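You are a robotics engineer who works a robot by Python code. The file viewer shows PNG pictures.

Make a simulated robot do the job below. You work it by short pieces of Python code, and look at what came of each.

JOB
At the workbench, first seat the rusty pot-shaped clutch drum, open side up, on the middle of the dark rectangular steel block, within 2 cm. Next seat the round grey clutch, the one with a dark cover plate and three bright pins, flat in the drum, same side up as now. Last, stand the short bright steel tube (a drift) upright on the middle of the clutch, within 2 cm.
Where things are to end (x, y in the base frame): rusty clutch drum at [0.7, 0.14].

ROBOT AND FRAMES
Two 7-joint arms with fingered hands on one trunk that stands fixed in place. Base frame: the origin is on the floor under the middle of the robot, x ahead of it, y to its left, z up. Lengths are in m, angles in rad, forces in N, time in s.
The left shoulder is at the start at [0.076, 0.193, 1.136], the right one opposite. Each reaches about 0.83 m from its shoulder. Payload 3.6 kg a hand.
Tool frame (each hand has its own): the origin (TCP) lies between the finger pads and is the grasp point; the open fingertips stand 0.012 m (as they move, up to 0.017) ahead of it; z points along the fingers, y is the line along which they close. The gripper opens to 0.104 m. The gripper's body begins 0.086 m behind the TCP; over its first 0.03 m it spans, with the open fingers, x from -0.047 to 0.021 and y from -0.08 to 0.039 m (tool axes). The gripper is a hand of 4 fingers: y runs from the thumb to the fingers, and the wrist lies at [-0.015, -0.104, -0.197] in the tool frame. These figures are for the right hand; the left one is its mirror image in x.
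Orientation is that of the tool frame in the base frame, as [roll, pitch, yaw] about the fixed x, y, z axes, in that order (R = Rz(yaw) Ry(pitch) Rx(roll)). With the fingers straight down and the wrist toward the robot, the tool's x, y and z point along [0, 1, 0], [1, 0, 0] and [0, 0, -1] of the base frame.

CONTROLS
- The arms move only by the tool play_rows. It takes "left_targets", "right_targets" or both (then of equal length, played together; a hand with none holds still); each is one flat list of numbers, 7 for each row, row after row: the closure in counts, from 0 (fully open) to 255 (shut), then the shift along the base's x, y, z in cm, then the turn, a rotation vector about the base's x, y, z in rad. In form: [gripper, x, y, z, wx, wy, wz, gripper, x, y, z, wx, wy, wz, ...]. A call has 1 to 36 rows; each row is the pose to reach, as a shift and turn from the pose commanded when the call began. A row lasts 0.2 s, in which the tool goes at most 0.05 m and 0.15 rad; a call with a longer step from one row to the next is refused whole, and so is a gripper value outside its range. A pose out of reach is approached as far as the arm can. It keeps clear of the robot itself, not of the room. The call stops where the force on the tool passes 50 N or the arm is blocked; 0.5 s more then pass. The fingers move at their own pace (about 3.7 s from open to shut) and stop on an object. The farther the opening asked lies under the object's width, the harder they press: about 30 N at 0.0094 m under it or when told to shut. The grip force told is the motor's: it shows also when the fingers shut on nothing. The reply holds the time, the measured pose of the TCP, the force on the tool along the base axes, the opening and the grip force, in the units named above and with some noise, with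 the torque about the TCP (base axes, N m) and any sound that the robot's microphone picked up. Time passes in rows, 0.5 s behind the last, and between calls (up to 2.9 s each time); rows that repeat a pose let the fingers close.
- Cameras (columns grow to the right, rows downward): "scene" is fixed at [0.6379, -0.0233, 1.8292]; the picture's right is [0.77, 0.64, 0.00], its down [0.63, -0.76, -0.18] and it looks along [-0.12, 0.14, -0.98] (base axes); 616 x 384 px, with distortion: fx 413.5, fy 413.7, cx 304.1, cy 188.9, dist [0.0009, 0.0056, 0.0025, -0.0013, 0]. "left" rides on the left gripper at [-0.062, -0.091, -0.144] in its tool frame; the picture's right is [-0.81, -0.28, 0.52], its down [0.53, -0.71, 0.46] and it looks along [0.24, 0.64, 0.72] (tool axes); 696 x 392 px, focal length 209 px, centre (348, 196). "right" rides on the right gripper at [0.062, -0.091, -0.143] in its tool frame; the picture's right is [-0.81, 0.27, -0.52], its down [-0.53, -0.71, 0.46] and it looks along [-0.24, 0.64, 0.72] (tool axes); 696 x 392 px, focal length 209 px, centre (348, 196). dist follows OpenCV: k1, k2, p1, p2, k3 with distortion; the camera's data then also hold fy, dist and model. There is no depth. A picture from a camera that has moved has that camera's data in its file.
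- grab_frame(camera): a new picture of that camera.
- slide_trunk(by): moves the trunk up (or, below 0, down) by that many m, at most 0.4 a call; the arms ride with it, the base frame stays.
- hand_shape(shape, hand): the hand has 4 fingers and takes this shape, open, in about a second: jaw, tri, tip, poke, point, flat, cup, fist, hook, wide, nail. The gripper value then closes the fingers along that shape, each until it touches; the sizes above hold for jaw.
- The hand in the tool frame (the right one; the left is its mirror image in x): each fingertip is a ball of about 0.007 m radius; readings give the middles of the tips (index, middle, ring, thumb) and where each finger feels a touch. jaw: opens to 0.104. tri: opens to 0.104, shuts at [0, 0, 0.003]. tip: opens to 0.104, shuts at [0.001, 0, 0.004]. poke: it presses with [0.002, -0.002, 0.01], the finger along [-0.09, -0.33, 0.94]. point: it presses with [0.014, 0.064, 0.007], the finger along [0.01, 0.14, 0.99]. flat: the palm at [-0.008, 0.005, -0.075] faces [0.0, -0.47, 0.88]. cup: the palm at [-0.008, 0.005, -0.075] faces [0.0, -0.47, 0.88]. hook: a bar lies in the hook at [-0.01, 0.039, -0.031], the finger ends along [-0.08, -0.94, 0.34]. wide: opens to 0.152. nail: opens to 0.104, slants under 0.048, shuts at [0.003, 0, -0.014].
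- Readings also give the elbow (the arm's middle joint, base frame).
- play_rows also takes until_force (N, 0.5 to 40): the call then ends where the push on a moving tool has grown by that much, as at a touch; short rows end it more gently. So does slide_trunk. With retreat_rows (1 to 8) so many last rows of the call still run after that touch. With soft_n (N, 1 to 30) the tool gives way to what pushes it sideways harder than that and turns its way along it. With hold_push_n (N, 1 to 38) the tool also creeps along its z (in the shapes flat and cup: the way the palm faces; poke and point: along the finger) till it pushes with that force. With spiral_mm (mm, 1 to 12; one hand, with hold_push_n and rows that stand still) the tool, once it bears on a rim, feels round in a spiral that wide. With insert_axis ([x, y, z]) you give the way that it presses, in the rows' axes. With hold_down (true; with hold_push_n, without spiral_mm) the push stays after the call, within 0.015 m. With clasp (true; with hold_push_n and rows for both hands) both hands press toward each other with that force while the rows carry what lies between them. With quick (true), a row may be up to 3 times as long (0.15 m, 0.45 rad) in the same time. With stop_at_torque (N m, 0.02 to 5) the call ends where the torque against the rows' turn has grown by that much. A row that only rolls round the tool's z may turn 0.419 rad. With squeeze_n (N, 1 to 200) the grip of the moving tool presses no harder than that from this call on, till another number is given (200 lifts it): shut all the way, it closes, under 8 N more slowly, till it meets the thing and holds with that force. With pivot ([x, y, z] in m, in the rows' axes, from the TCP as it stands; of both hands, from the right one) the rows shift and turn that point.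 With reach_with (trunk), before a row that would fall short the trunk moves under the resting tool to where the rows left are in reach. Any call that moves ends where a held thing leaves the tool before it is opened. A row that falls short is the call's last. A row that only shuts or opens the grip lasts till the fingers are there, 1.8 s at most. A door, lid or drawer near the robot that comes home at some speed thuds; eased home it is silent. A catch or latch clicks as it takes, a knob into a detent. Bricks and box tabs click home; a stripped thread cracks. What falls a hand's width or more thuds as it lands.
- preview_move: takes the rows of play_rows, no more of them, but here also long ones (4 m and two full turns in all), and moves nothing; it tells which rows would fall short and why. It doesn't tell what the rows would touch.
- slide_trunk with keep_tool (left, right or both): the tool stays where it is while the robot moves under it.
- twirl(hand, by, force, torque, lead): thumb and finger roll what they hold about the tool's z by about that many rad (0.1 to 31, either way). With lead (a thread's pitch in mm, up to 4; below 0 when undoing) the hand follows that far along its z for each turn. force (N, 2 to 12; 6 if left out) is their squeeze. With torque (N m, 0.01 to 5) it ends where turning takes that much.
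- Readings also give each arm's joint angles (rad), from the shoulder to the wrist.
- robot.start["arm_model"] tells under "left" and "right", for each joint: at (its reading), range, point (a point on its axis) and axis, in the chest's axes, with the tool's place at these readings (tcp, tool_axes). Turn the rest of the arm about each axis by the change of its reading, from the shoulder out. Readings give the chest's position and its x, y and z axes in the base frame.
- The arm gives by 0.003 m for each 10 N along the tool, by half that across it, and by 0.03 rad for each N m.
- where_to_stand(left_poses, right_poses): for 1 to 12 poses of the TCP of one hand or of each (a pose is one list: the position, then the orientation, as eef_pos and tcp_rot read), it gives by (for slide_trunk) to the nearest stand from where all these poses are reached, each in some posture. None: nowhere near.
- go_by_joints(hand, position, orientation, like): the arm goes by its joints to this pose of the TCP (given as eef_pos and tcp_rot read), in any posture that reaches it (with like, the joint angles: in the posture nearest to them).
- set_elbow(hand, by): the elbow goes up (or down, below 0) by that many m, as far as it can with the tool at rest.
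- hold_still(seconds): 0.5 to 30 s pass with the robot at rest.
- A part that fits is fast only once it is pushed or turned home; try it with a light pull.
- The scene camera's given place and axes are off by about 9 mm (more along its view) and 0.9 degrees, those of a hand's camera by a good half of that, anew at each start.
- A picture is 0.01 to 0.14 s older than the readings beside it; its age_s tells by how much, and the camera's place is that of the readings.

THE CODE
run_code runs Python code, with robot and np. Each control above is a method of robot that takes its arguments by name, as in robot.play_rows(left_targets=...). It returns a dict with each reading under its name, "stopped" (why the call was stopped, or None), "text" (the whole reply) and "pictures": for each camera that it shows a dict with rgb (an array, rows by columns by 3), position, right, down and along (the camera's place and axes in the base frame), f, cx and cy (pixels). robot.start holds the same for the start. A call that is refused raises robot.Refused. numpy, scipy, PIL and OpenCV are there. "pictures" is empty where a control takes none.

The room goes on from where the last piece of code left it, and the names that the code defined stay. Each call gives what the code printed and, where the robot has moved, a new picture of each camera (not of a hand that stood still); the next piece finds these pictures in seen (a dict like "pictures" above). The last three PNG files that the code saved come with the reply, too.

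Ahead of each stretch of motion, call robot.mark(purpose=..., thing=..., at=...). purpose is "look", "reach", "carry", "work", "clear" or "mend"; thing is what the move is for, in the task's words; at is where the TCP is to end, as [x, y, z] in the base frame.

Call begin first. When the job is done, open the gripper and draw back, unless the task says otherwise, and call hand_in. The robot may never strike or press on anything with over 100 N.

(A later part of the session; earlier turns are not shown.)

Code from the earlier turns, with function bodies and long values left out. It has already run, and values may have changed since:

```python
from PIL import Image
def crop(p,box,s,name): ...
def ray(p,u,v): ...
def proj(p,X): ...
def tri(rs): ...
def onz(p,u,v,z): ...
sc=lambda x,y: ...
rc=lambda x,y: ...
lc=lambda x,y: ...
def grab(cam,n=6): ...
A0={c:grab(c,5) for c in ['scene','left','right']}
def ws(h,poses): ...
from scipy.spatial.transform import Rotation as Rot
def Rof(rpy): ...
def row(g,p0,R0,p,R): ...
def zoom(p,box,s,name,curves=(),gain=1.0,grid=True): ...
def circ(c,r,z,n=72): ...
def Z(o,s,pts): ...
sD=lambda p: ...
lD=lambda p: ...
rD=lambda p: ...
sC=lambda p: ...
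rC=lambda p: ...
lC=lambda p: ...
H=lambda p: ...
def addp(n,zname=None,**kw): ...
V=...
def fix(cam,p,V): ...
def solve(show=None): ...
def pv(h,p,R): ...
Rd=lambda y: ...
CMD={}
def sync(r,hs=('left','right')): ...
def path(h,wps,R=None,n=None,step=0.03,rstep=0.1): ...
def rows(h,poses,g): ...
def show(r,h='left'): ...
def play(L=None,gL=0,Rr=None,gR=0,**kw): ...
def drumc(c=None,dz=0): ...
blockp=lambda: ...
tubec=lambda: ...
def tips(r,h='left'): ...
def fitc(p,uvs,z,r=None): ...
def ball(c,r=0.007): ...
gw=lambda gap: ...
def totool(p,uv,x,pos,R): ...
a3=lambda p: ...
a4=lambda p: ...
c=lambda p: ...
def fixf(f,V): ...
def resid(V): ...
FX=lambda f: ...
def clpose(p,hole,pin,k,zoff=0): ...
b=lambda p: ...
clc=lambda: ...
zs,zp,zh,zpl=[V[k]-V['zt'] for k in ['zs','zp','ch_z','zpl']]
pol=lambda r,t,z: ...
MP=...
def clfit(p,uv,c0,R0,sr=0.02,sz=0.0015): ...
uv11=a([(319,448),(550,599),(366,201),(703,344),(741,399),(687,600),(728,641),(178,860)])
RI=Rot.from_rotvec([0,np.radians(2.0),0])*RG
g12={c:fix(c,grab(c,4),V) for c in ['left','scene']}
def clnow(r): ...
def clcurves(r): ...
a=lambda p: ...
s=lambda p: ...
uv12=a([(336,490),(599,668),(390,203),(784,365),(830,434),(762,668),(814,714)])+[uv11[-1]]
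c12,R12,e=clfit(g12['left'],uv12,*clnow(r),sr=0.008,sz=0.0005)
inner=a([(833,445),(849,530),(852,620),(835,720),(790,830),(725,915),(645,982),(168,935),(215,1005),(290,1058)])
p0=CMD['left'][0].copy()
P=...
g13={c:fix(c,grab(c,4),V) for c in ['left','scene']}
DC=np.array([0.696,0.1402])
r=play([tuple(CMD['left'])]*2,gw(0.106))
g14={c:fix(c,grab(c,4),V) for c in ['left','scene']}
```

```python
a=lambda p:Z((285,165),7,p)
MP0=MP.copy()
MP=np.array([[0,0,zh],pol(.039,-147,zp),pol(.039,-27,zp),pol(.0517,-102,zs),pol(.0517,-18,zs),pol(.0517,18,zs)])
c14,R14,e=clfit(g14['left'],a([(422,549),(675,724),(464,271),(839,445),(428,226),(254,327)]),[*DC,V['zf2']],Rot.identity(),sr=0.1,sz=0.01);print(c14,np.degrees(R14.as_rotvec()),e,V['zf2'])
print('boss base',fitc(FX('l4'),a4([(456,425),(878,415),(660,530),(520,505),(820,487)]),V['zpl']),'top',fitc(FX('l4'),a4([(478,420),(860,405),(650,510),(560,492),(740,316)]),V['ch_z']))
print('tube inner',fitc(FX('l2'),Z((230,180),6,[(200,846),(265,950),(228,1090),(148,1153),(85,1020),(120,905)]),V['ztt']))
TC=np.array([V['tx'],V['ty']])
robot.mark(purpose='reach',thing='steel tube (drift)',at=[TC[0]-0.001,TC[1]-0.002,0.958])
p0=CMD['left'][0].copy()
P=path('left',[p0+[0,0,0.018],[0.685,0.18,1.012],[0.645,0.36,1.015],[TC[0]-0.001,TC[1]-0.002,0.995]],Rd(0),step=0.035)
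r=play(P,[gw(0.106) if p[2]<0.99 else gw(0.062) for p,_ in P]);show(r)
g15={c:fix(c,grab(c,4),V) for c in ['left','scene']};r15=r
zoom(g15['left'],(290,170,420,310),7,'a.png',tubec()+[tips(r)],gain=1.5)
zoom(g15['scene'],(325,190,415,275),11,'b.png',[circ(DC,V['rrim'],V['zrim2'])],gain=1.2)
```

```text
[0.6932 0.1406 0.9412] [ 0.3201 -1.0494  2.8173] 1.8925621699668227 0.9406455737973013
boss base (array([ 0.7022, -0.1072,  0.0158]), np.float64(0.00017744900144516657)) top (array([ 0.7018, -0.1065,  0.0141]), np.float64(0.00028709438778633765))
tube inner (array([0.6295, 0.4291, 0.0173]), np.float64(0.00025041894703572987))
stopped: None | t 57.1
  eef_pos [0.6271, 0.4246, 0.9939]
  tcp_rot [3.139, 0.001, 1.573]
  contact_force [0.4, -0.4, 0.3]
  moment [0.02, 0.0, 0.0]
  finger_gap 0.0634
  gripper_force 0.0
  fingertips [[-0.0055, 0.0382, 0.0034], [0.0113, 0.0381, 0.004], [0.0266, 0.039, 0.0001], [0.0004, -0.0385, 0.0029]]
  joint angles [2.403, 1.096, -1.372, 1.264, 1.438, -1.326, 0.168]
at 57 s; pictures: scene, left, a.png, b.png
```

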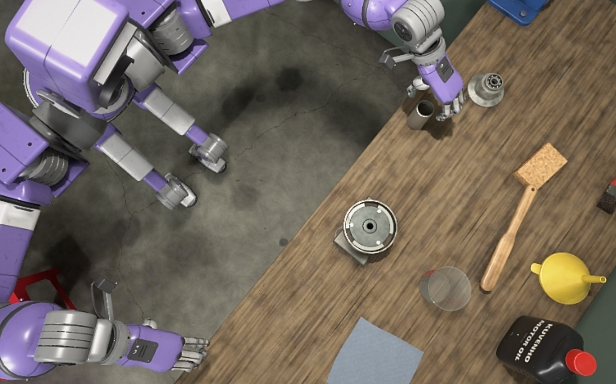

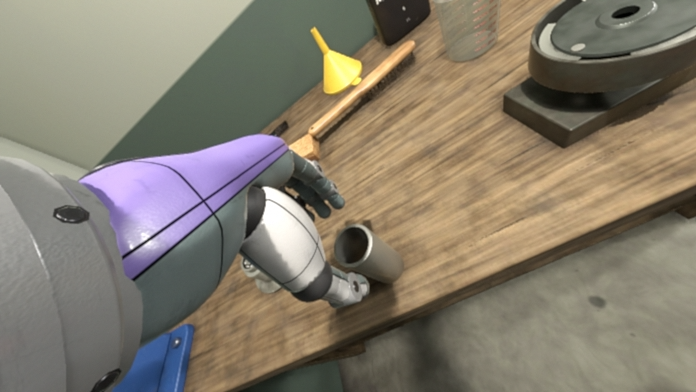

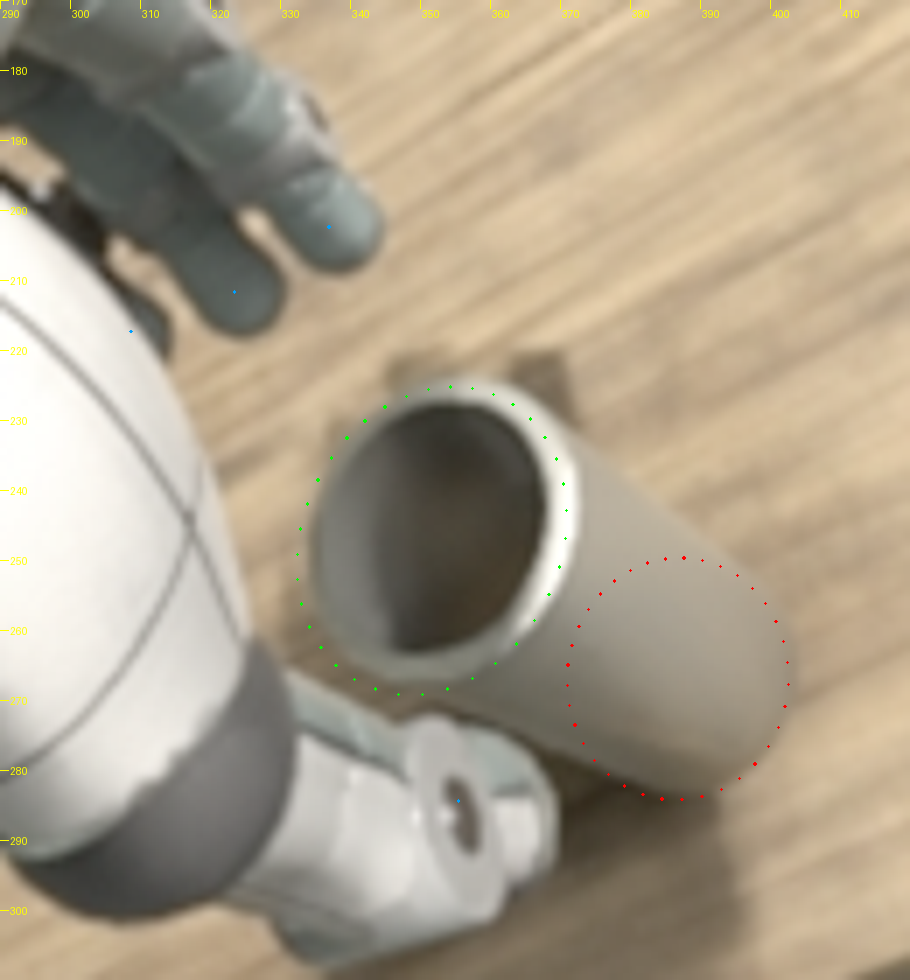

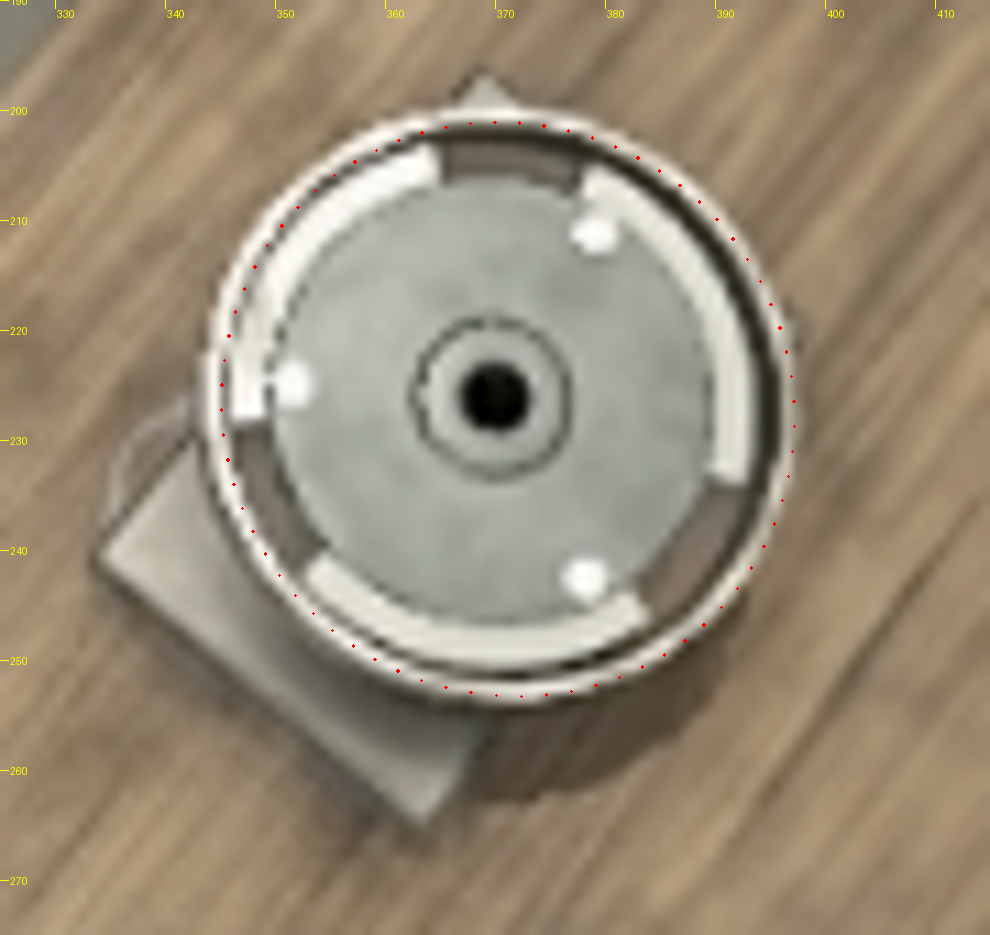

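```python
a=lambda p:Z((290,170),7,p); s=lambda p:Z((325,190),11,p)
tc,e=fitc(g15['left'],a([(460,403),(530,445),(547,520),(505,615),(420,652),(345,620),(321,540),(370,435)]),V['ztt']);print(tc,e)
CL=onz(g15['scene'],*s([(495,397)])[0],0.9412+zh)[:2];print('clutch',CL,c14)
CL=(CL+c14[:2])/2
goal=np.array([tc[0]-0.0015,tc[1]-0.002,0.957])
robot.mark(purpose='reach',thing='steel tube (drift)',at=list(goal))
P=path('left',[goal+[0.0005,0.0005,0]],n=5)
r=play(P+[P[-1]]*3,[gw(0.062)]*6+[gw(0.018)]*2,squeeze_n=14);show(r);print(r.get('left_touch'))
g16=fix('left',grab('left',3),V);r16=r
zoom(g16,(290,170,420,310),7,'a.png',[circ(tc,V['rt'],V[z],36) for z in ['zt','ztt']]+[tips(r)],gain=1.5)
```

```text
[0.6305 0.4274 0.0172] 0.0003896821074317776
clutch [0.693  0.1401] [0.6932 0.1406 0.9412]
stopped: None | t 59.7
  eef_pos [0.6292, 0.4247, 0.9557]
  tcp_rot [3.141, 0.0, 1.573]
  contact_force [0.0, -0.2, -0.1]
  moment [0.01, 0.01, -0.03]
  finger_gap 0.0351
  gripper_force 10.0
  fingertips [[-0.0066, 0.0233, 0.0039], [0.0109, 0.024, 0.0038], [0.0271, 0.0192, -0.0001], [0.0006, -0.0253, 0.0028]]
  joint angles [2.356, 1.133, -1.433, 1.319, 1.443, -1.227, 0.197]
[[-0.0036, 0.0185, 0.0044], [0.0087, 0.0187, 0.0041], None, [0.0022, -0.0204, 0.0024]]
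at 60 s; pictures: scene, left, a.png
```

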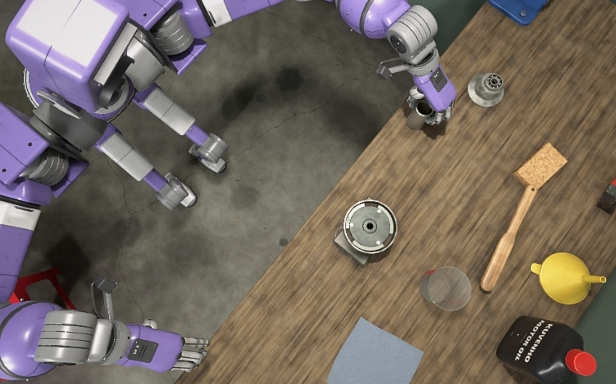

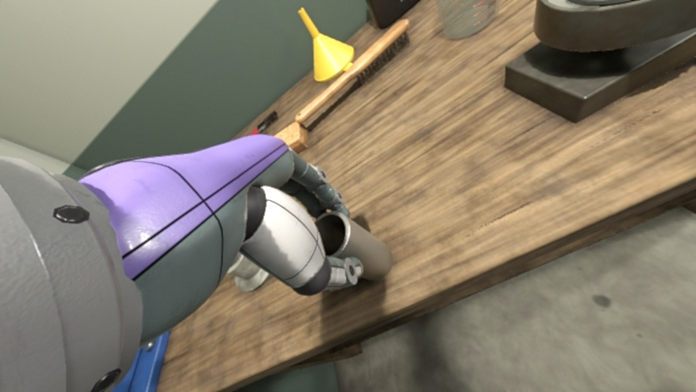

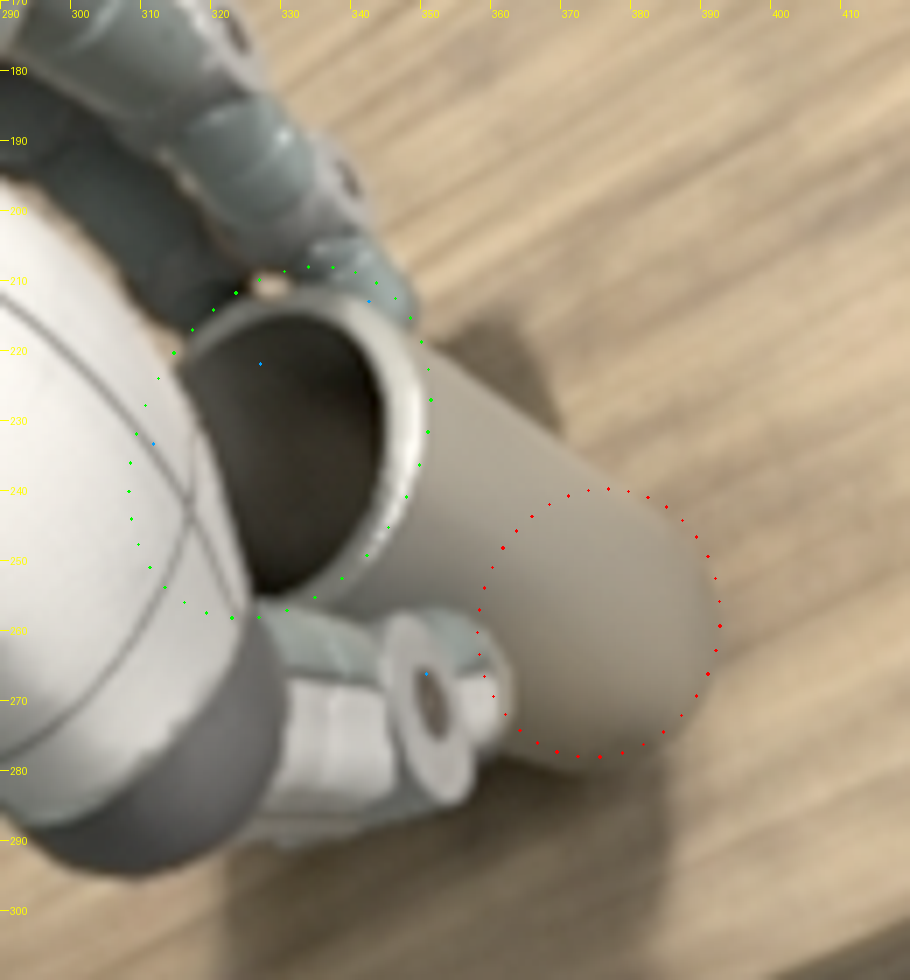

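```python
TT=CL+[0.001,-0.003]
robot.mark(purpose='carry',thing='steel tube (drift)',at=[*TT,1.035])
p0=CMD['left'][0].copy()
r=play(path('left',[p0+[0,-0.002,0.03],[0.645,0.36,1.045],[0.68,0.21,1.068],[*TT,1.049]],Rd(0),step=0.028),gw(0.018));show(r);print(r.get('left_touch'))
g17={c:fix(c,grab(c,5),V) for c in ['left','scene']};r17=r
pc=np.array(r['left_eef_pos'])+[-0.001,0.003,0]
cur=[circ(pc,V['rt'],pc[2]-0.074,36),circ(pc,V['rt'],pc[2]+0.0133,36),circ(CL,V['rpl'],0.9412+zpl)]
zoom(g17['left'],(290,185,430,315),8,'a.png',cur,gain=1.6)
zoom(g17['scene'],(325,190,415,275),11,'b.png',cur,gain=1.5)
```

```text
stopped: None | t 63.9
  eef_pos [0.6926, 0.1381, 1.0492]
  tcp_rot [3.141, 0.001, 1.573]
  contact_force [0.1, 0.5, -2.1]
  moment [-0.02, 0.03, 0.0]
  finger_gap 0.0329
  gripper_force 13.5
  fingertips [[-0.0065, 0.0231, 0.0036], [0.0109, 0.024, 0.0038], [0.0271, 0.0192, -0.0001], [0.0006, -0.0253, 0.0028]]
  joint angles [2.512, 0.463, -1.428, 1.133, 1.306, -1.44, 0.668]
[[-0.0043, 0.019, 0.0031], [0.0093, 0.0189, 0.0043], None, [0.0009, -0.0197, 0.0025]]
at 64 s; pictures: scene, left, a.png, b.png
```

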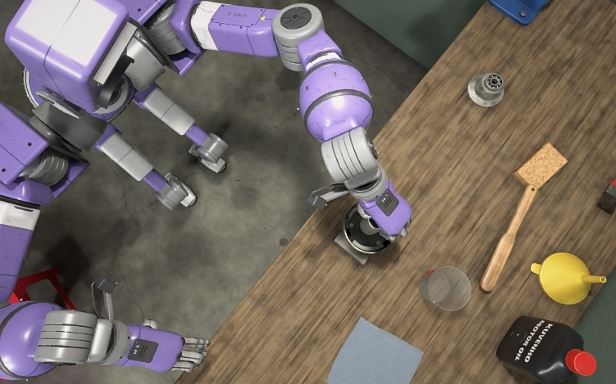

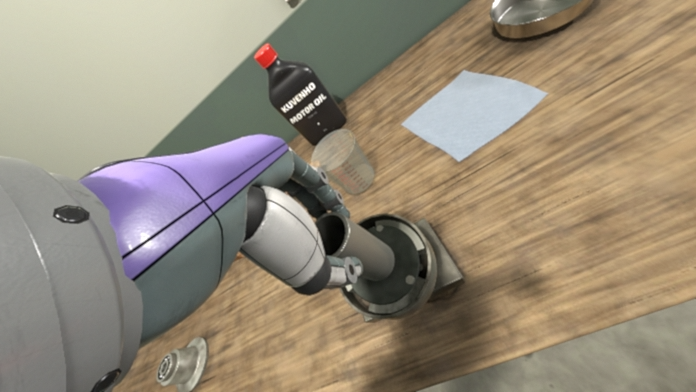

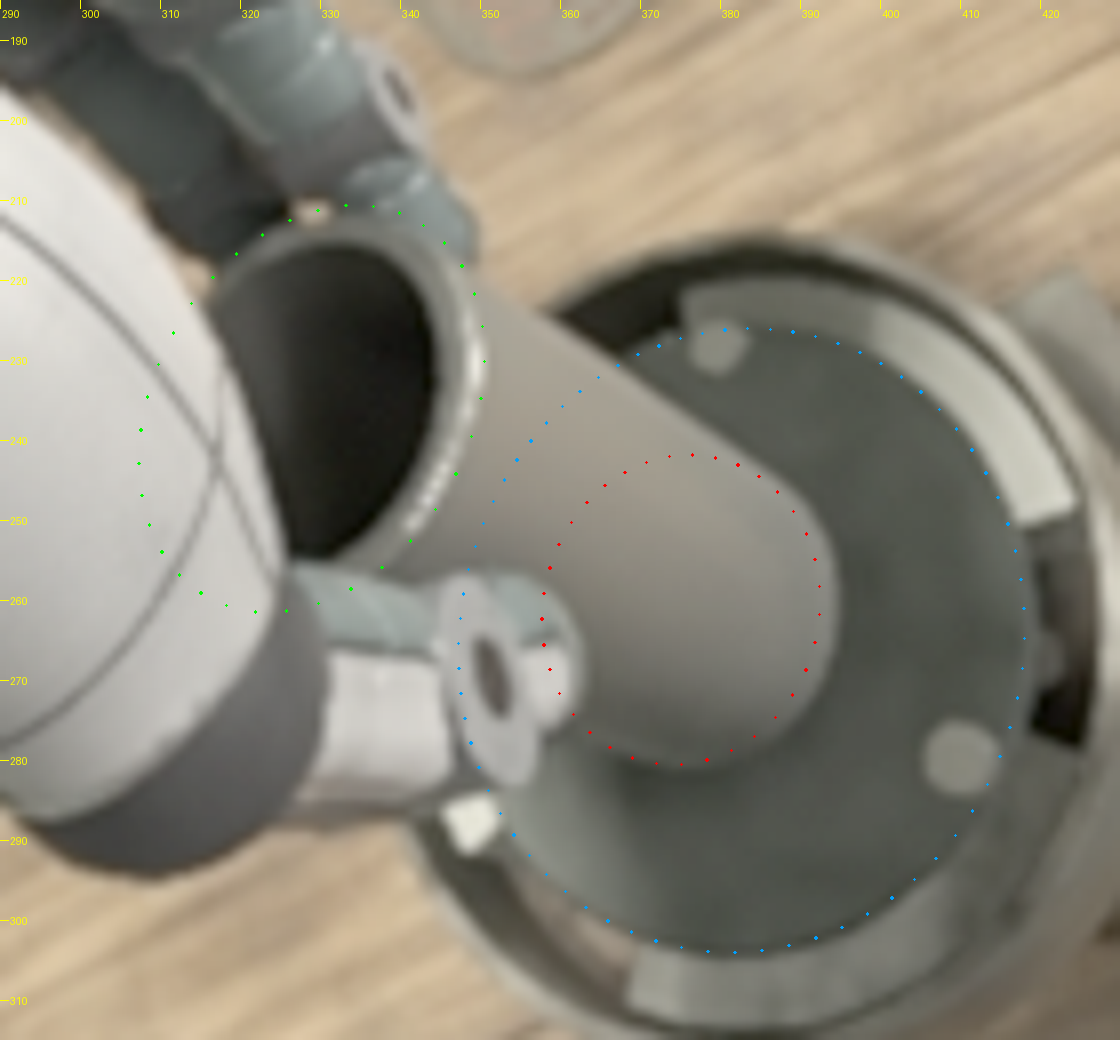

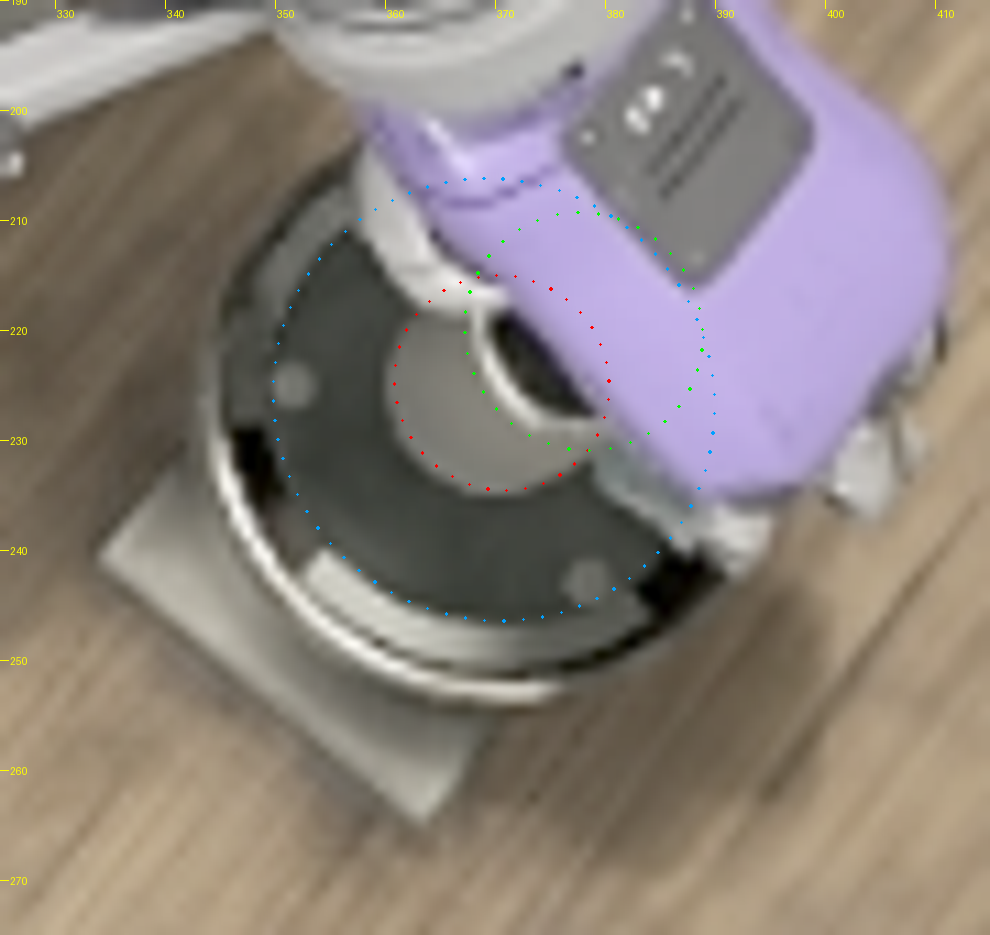

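```python
a=lambda p:Z((290,185),8,p)
zb_=r['left_eef_pos'][2]-0.0745
t1=fitc(g17['left'],a([(800,492),(832,550),(839,620),(820,700),(765,752),(690,769),(630,760)]),zb_,V['rt'])[0]
t2=fitc(g17['scene'],s([(415,320),(386,390),(405,450),(450,485),(505,494),(560,478)]),zb_,V['rt'])[0]
k1=fitc(g17['left'],a([(780,328),(880,362),(975,450),(1018,700),(925,875),(820,940),(720,953),(600,917),(520,845)]),0.9412+zpl,V['rpl'])[0]
print(t1,t2,k1,CL)
d=((k1-t1)+(CL-t2))/2;print(d)
assert np.linalg.norm(d)<0.006
p0=CMD['left'][0].copy()
robot.mark(purpose='carry',thing='steel tube (drift)',at=[*(p0[:2]+d),1.035])
P=[(p0+[*(d*min(1,(i+1)/3)),-dz],Rd(0)) for i,dz in enumerate([0.002,0.004,0.006,0.008,0.0095,0.011,0.012,0.013,0.014,0.015,0.016,0.017,0.018])]
r=play(P,gw(0.018),until_force=3);show(r);print(r.get('left_touch'));CMD['left'][1]=Rd(0)
g18={c:fix(c,grab(c,5),V) for c in ['left','scene']};r18=r
cur=[circ(CL,V['rt'],0.9412+zpl,36),circ(CL,V['rt'],0.9412+zpl+0.0874,36),circ(CL,V['rpl'],0.9412+zpl)]
zoom(g18['left'],(290,185,430,315),8,'a.png',cur,gain=1.6)
zoom(g18['scene'],(325,190,415,275),11,'b.png',cur,gain=1.5)
```

```text
[0.6897 0.1388] [0.6914 0.1393] [0.6929 0.1402] [0.6931 0.1404]
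[0.0025 0.0012]
stopped: stopped in row 9 (left hand): the force on the tool changed by as much as was asked; the commanded pose now lies on the row's line, as far along as the tool got | t 66.2
  eef_pos [0.6955, 0.1388, 1.0379]
  tcp_rot [3.141, 0.0, 1.573]
  contact_force [0.5, -0.1, -1.8]
  moment [-0.03, 0.01, -0.02]
  finger_gap 0.0331
  gripper_force 14.1
  fingertips [[-0.0065, 0.0231, 0.0036], [0.0109, 0.024, 0.0038], [0.0271, 0.0192, -0.0001], [0.0006, -0.0253, 0.0028]]
  joint angles [2.494, 0.468, -1.44, 1.141, 1.3, -1.419, 0.675]
[[-0.0043, 0.0186, 0.0042], [0.0085, 0.0189, 0.0032], None, [0.0008, -0.0205, 0.0028]]
at 66 s; pictures: scene, left, a.png, b.png
```

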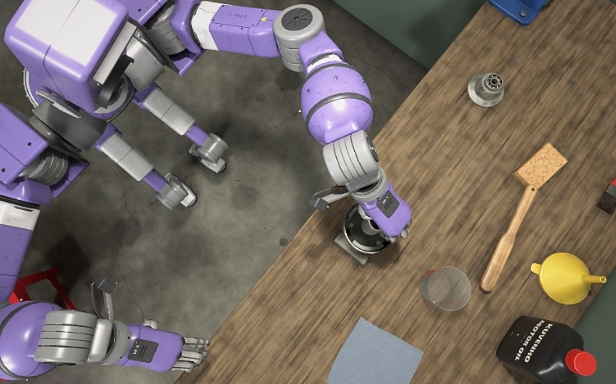

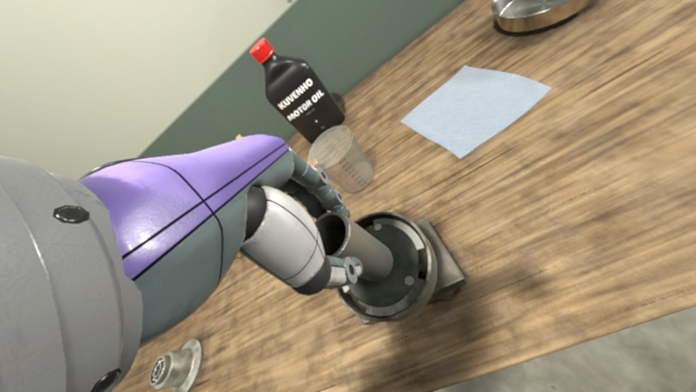

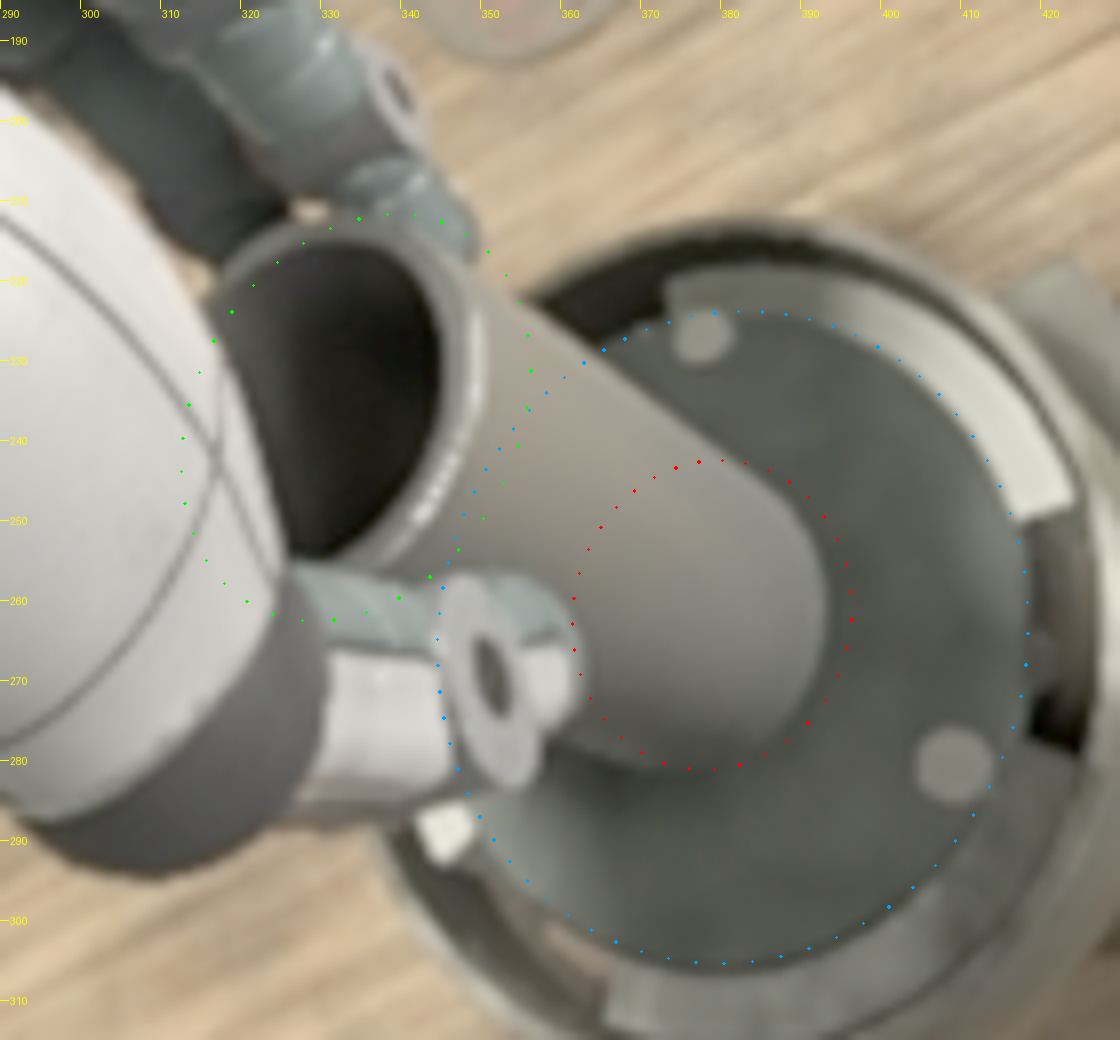

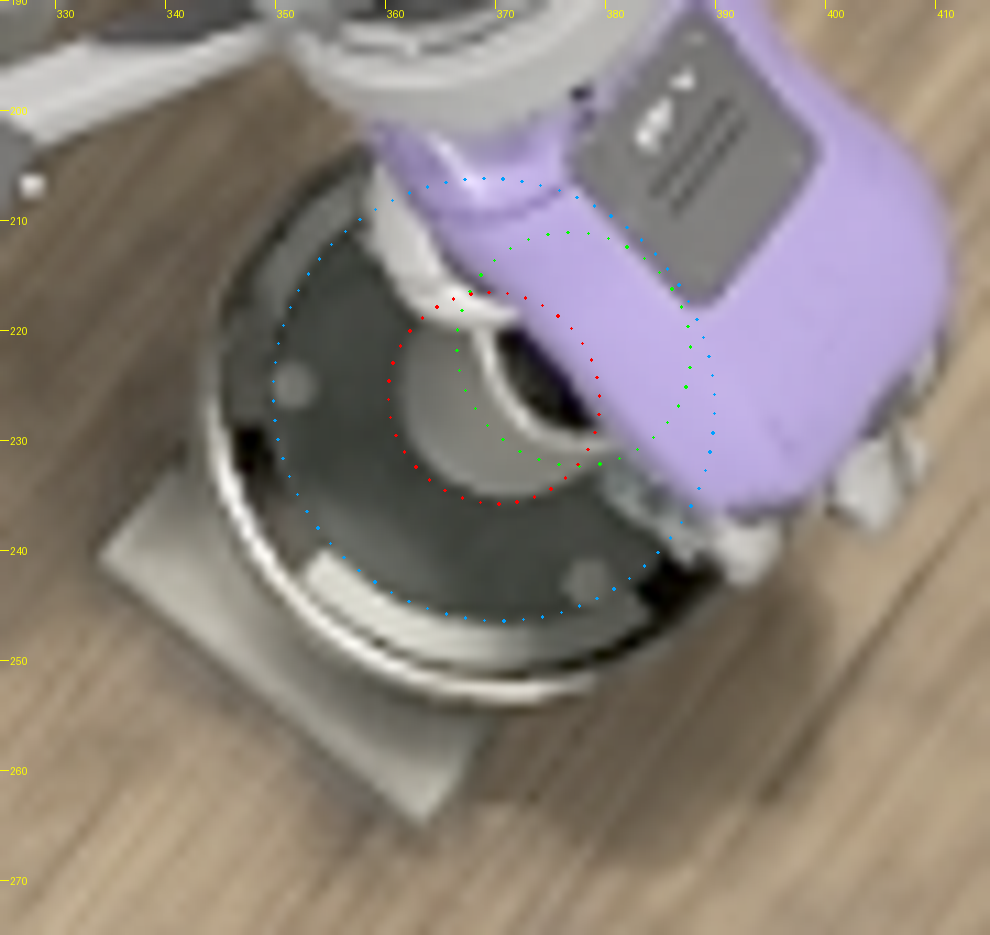

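```python
zb_=r['left_eef_pos'][2]-0.0745
t1=fitc(g18['left'],a([(785,495),(818,550),(826,620),(808,695),(755,752),(680,771)]),zb_,V['rt'])[0]
t2=fitc(g18['scene'],s([(425,325),(399,390),(415,448),(460,485),(510,495),(570,478)]),zb_,V['rt'])[0]
print(t1,t2,CL);d=CL-(t1+t2)/2+[0,-0.0007];print(d)
p0=CMD['left'][0].copy()
robot.mark(purpose='carry',thing='steel tube (drift)',at=[*(p0[:2]+d),1.035])
P=[(p0+[*(d*min(1,(i+1)/2)),-dz],Rd(0)) for i,dz in enumerate([0,0,0.001,0.002,0.003,0.004,0.005,0.006])]
r=play(P,gw(0.018),until_force=4);show(r);print(r.get('left_touch'));CMD['left'][1]=Rd(0)
g19={c:fix(c,grab(c,5),V) for c in ['left','scene']};r19=r
zoom(g19['left'],(290,185,430,315),8,'a.png',cur,gain=1.6)
zoom(g19['scene'],(325,190,415,275),11,'b.png',cur,gain=1.5)
```

```text
[0.6935 0.1428] [0.694  0.1424] [0.6931 0.1404]
[-0.0006 -0.0029]
stopped: stopped in row 6 (left hand): the force on the tool changed by as much as was asked; the commanded pose now lies on the row's line, as far along as the tool got | t 67.9
  eef_pos [0.6961, 0.1352, 1.0386]
  tcp_rot [3.141, 0.0, 1.572]
  contact_force [0.1, -0.7, -1.8]
  moment [0.01, -0.02, -0.01]
  finger_gap 0.0329
  gripper_force 14.2
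  fingertips [[-0.0065, 0.0231, 0.0036], [0.0109, 0.024, 0.0038], [0.0271, 0.0192, -0.0001], [0.0006, -0.0253, 0.0028]]
  joint angles [2.494, 0.464, -1.438, 1.141, 1.299, -1.421, 0.681]
[[-0.0044, 0.0189, 0.0039], [0.0083, 0.0188, 0.0038], None, [0.0016, -0.0197, 0.0025]]
at 68 s; pictures: scene, a.png, b.png
```

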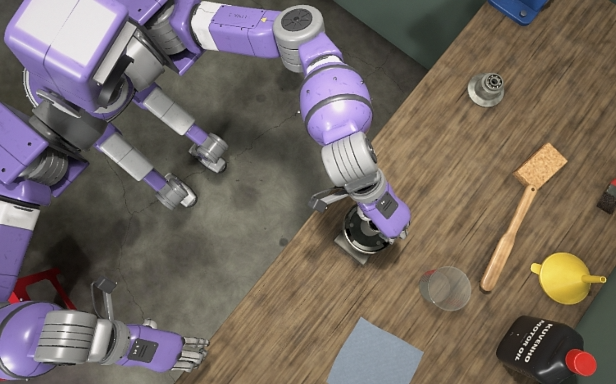

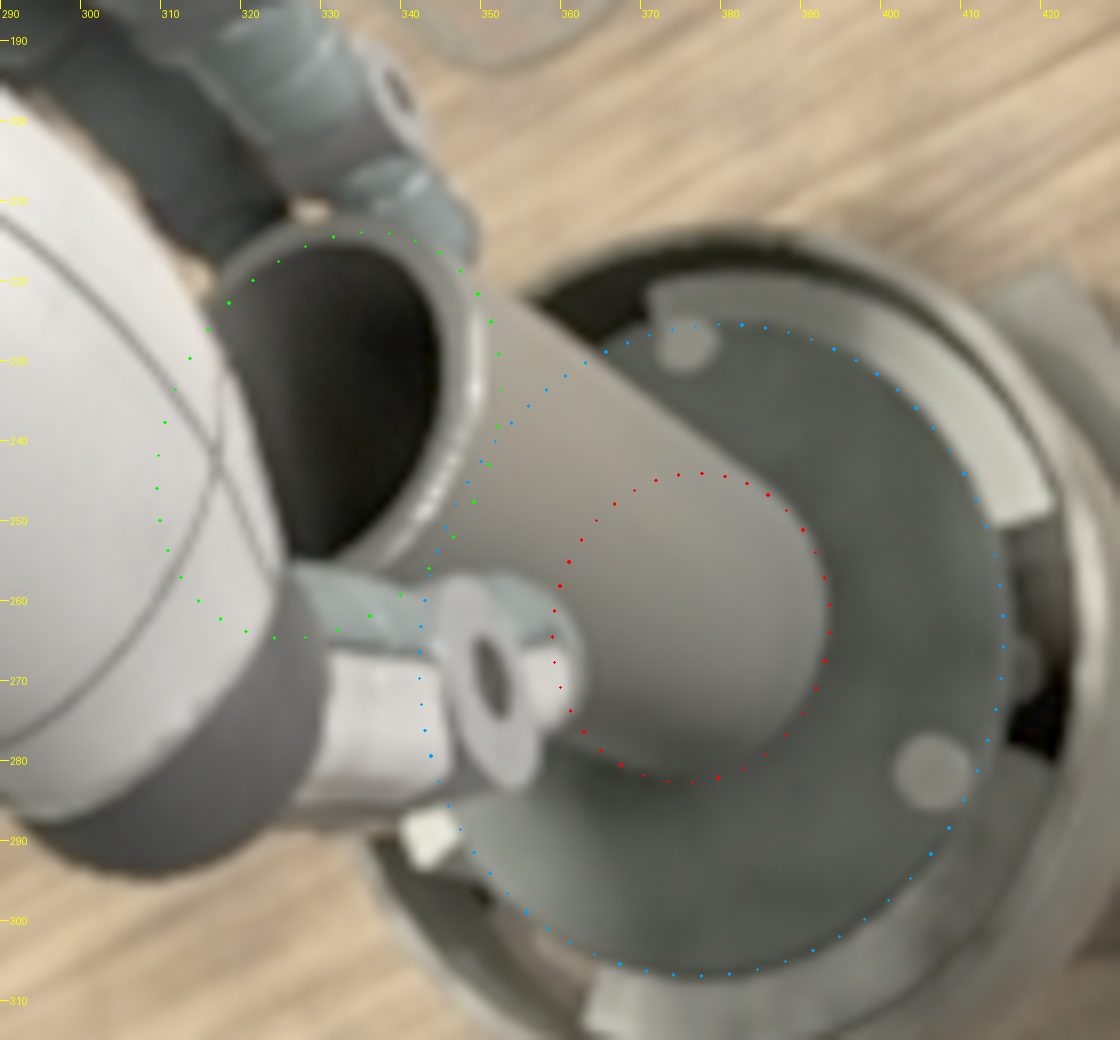

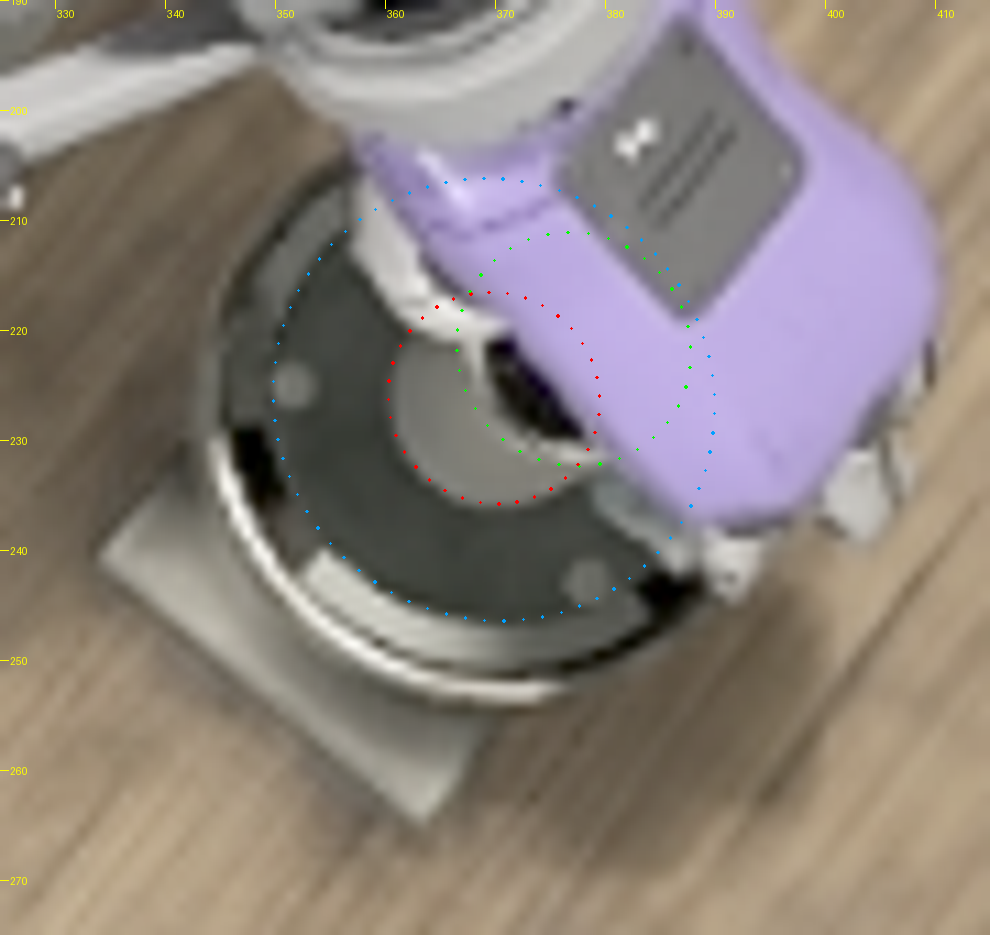

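```python
p0=CMD['left'][0].copy()
robot.mark(purpose='clear',thing='steel tube (drift)',at=[0.50,0.29,1.10])
dn=(p0+[-0.0005,0,-0.002],Rd(0))
save=CMD['left'];CMD['left']=list(dn)
U=path('left',[dn[0]+[0,0,0.025],dn[0]+[-0.003,0.004,0.05],[0.64,0.19,1.10],[0.50,0.29,1.10]],step=0.035)
CMD['left']=save
r=play([dn]*4+U,[gw(0.018)]*2+[gw(0.075)]*(2+len(U)));show(r);print([l for l in r['text'].split('\n') if not l.startswith(('left','right','chest','trunk'))])
g20={c:fix(c,grab(c,5),V) for c in ['left','scene']}
cur=[circ(CL,V['rt'],0.962,36),circ(CL,V['rt'],0.962+0.0874,36),circ(CL,V['rpl'],0.9412+zpl)]+blockp()
uu,vv=proj(g20['left'],[*CL,0.97])[0].astype(int)
zoom(g20['left'],(uu-70,max(0,vv-65),uu+70,max(0,vv-65)+130),8,'a.png',cur,gain=1.5)
zoom(g20['scene'],(325,190,415,275),11,'b.png',cur,gain=1.2)
Image.fromarray(np.clip(np.abs(g20['scene']['rgb'].astype(int)-A0['scene']['rgb'])*3,0,255).astype(np.uint8)).resize((1232,768)).save('c.png')
```

```text
stopped: None | t 72.8
  eef_pos [0.5007, 0.2896, 1.0997]
  tcp_rot [3.137, 0.001, 1.573]
  contact_force [-0.1, 0.2, 0.3]
  moment [-0.01, 0.02, 0.01]
  finger_gap 0.0743
  gripper_force 0.1
  fingertips [[-0.0055, 0.0438, 0.0033], [0.0113, 0.0432, 0.0038], [0.0276, 0.045, -0.0003], [-0.0004, -0.0454, 0.002]]
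  joint angles [2.662, 1.134, -1.283, 1.836, 1.529, -1.712, 0.689]
['time: 72.8']
at 73 s; pictures: scene, left, a.png, b.png, c.png
```

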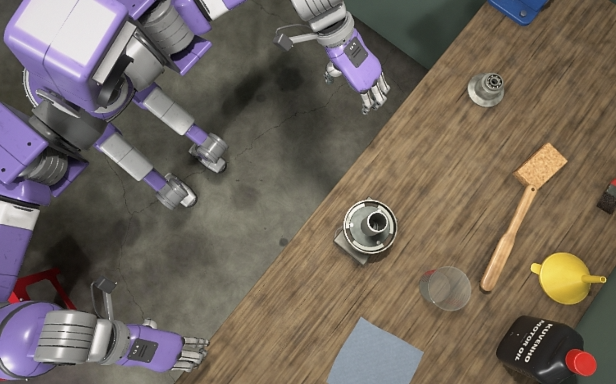

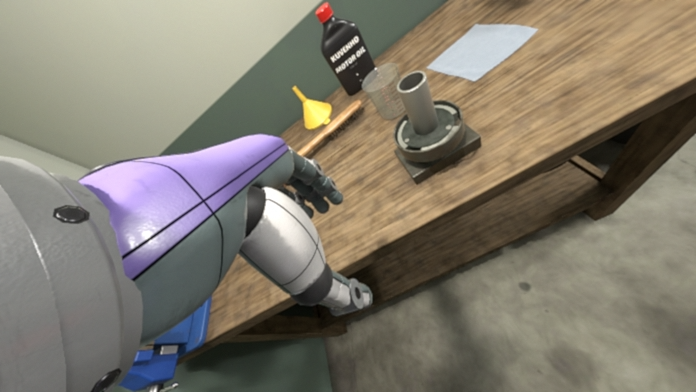

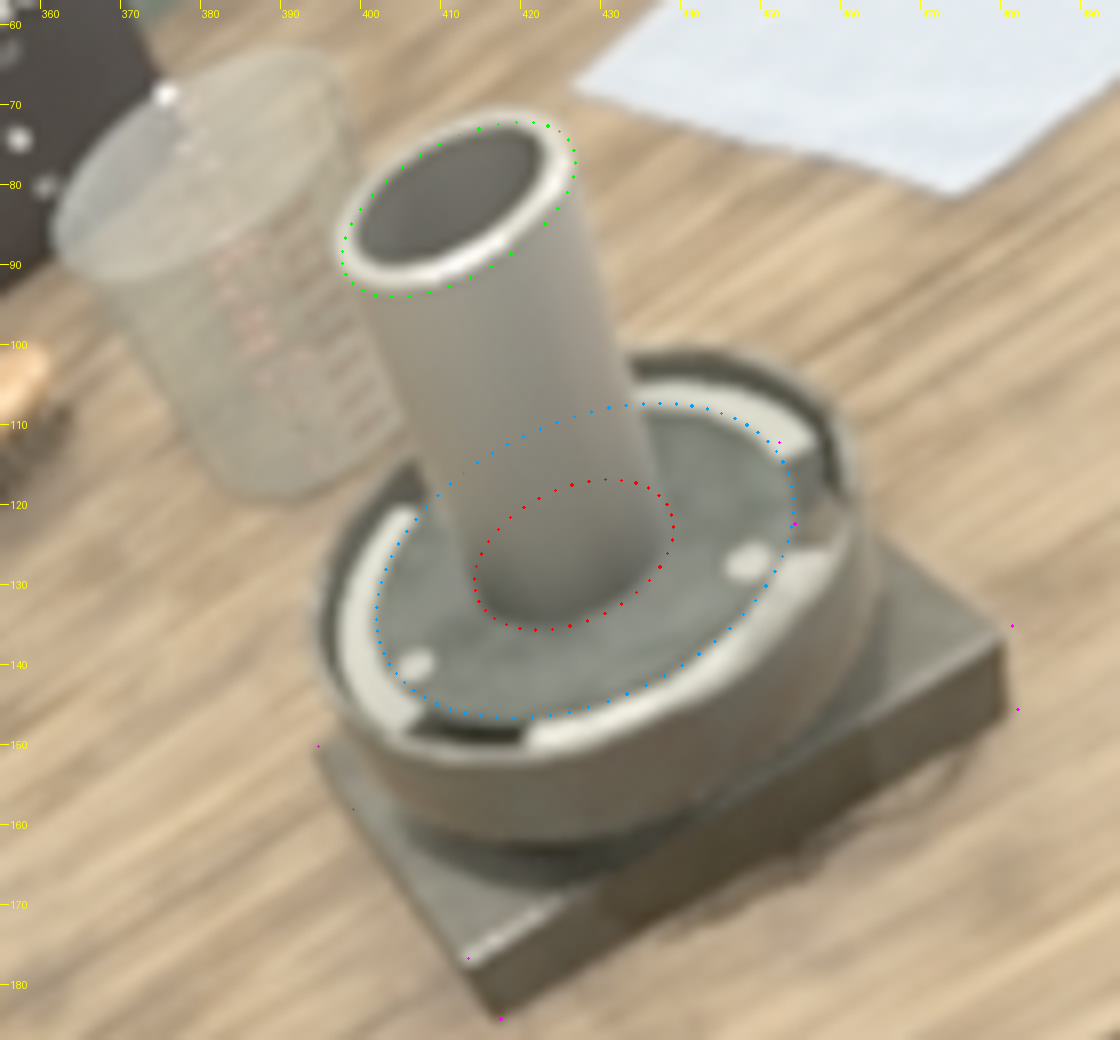

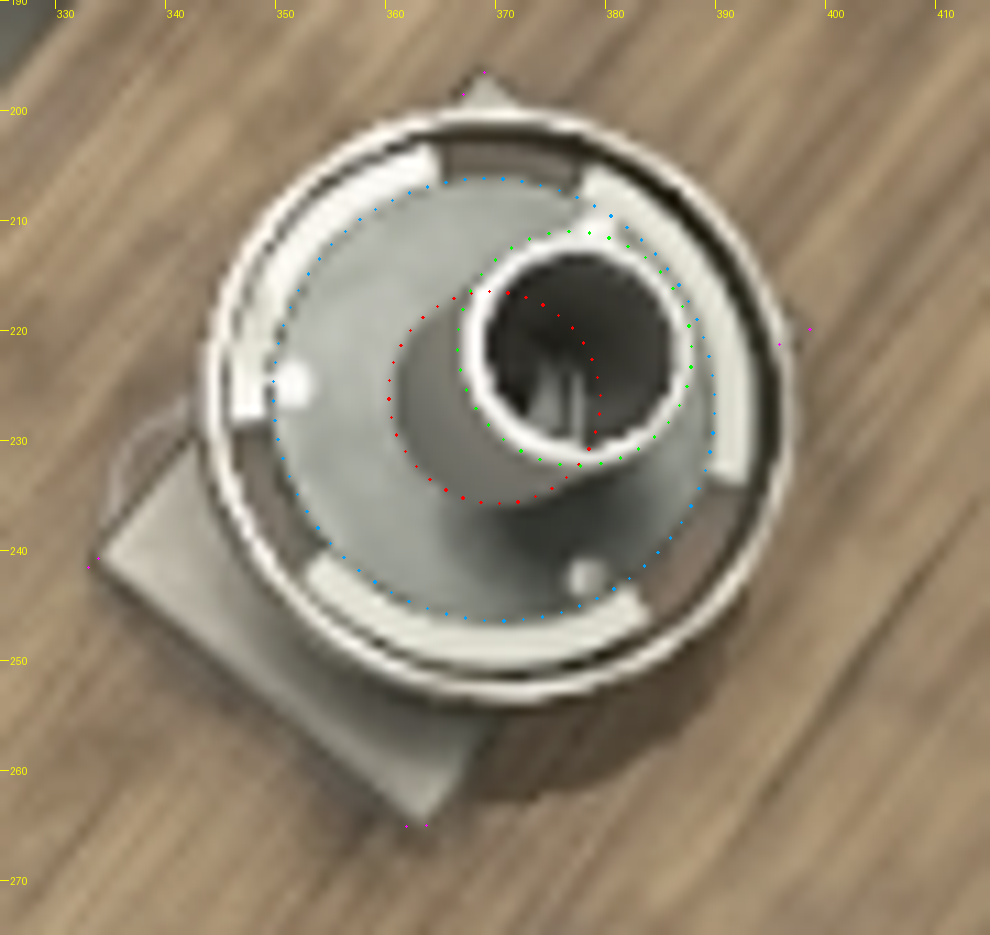

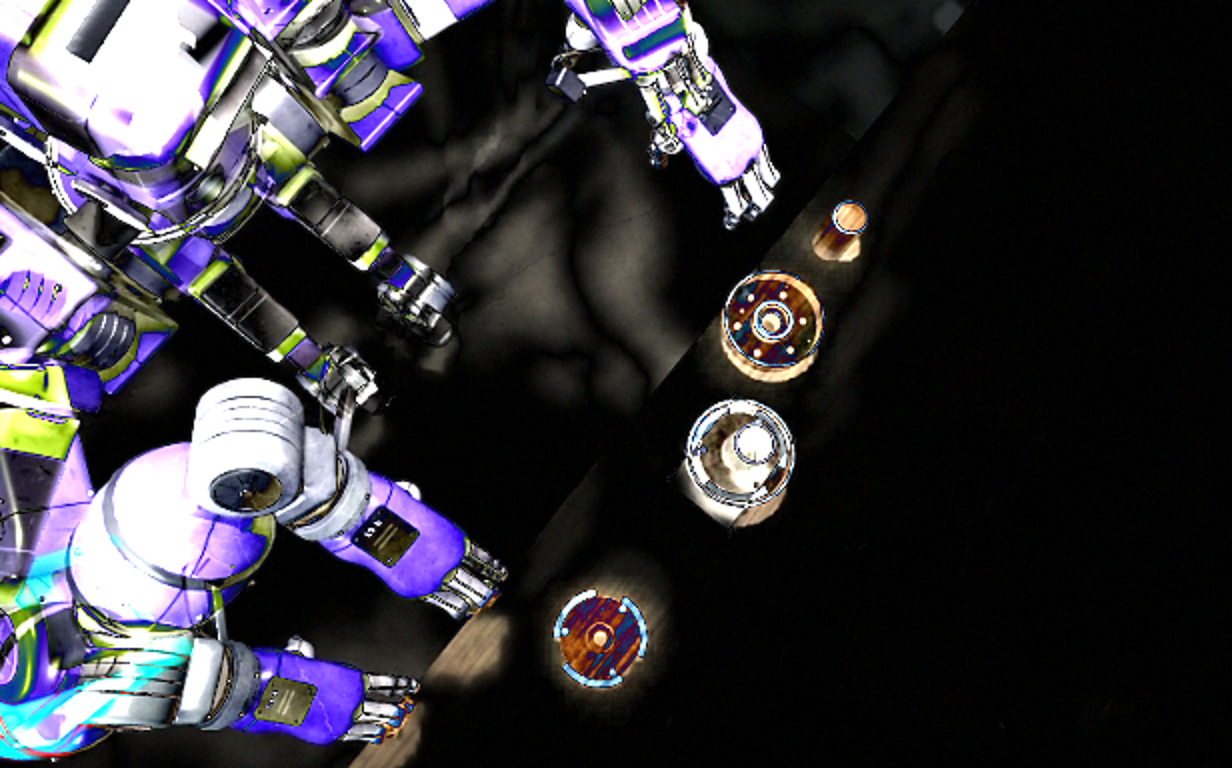

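Request:
hand_in()

```text
Handed in.
```

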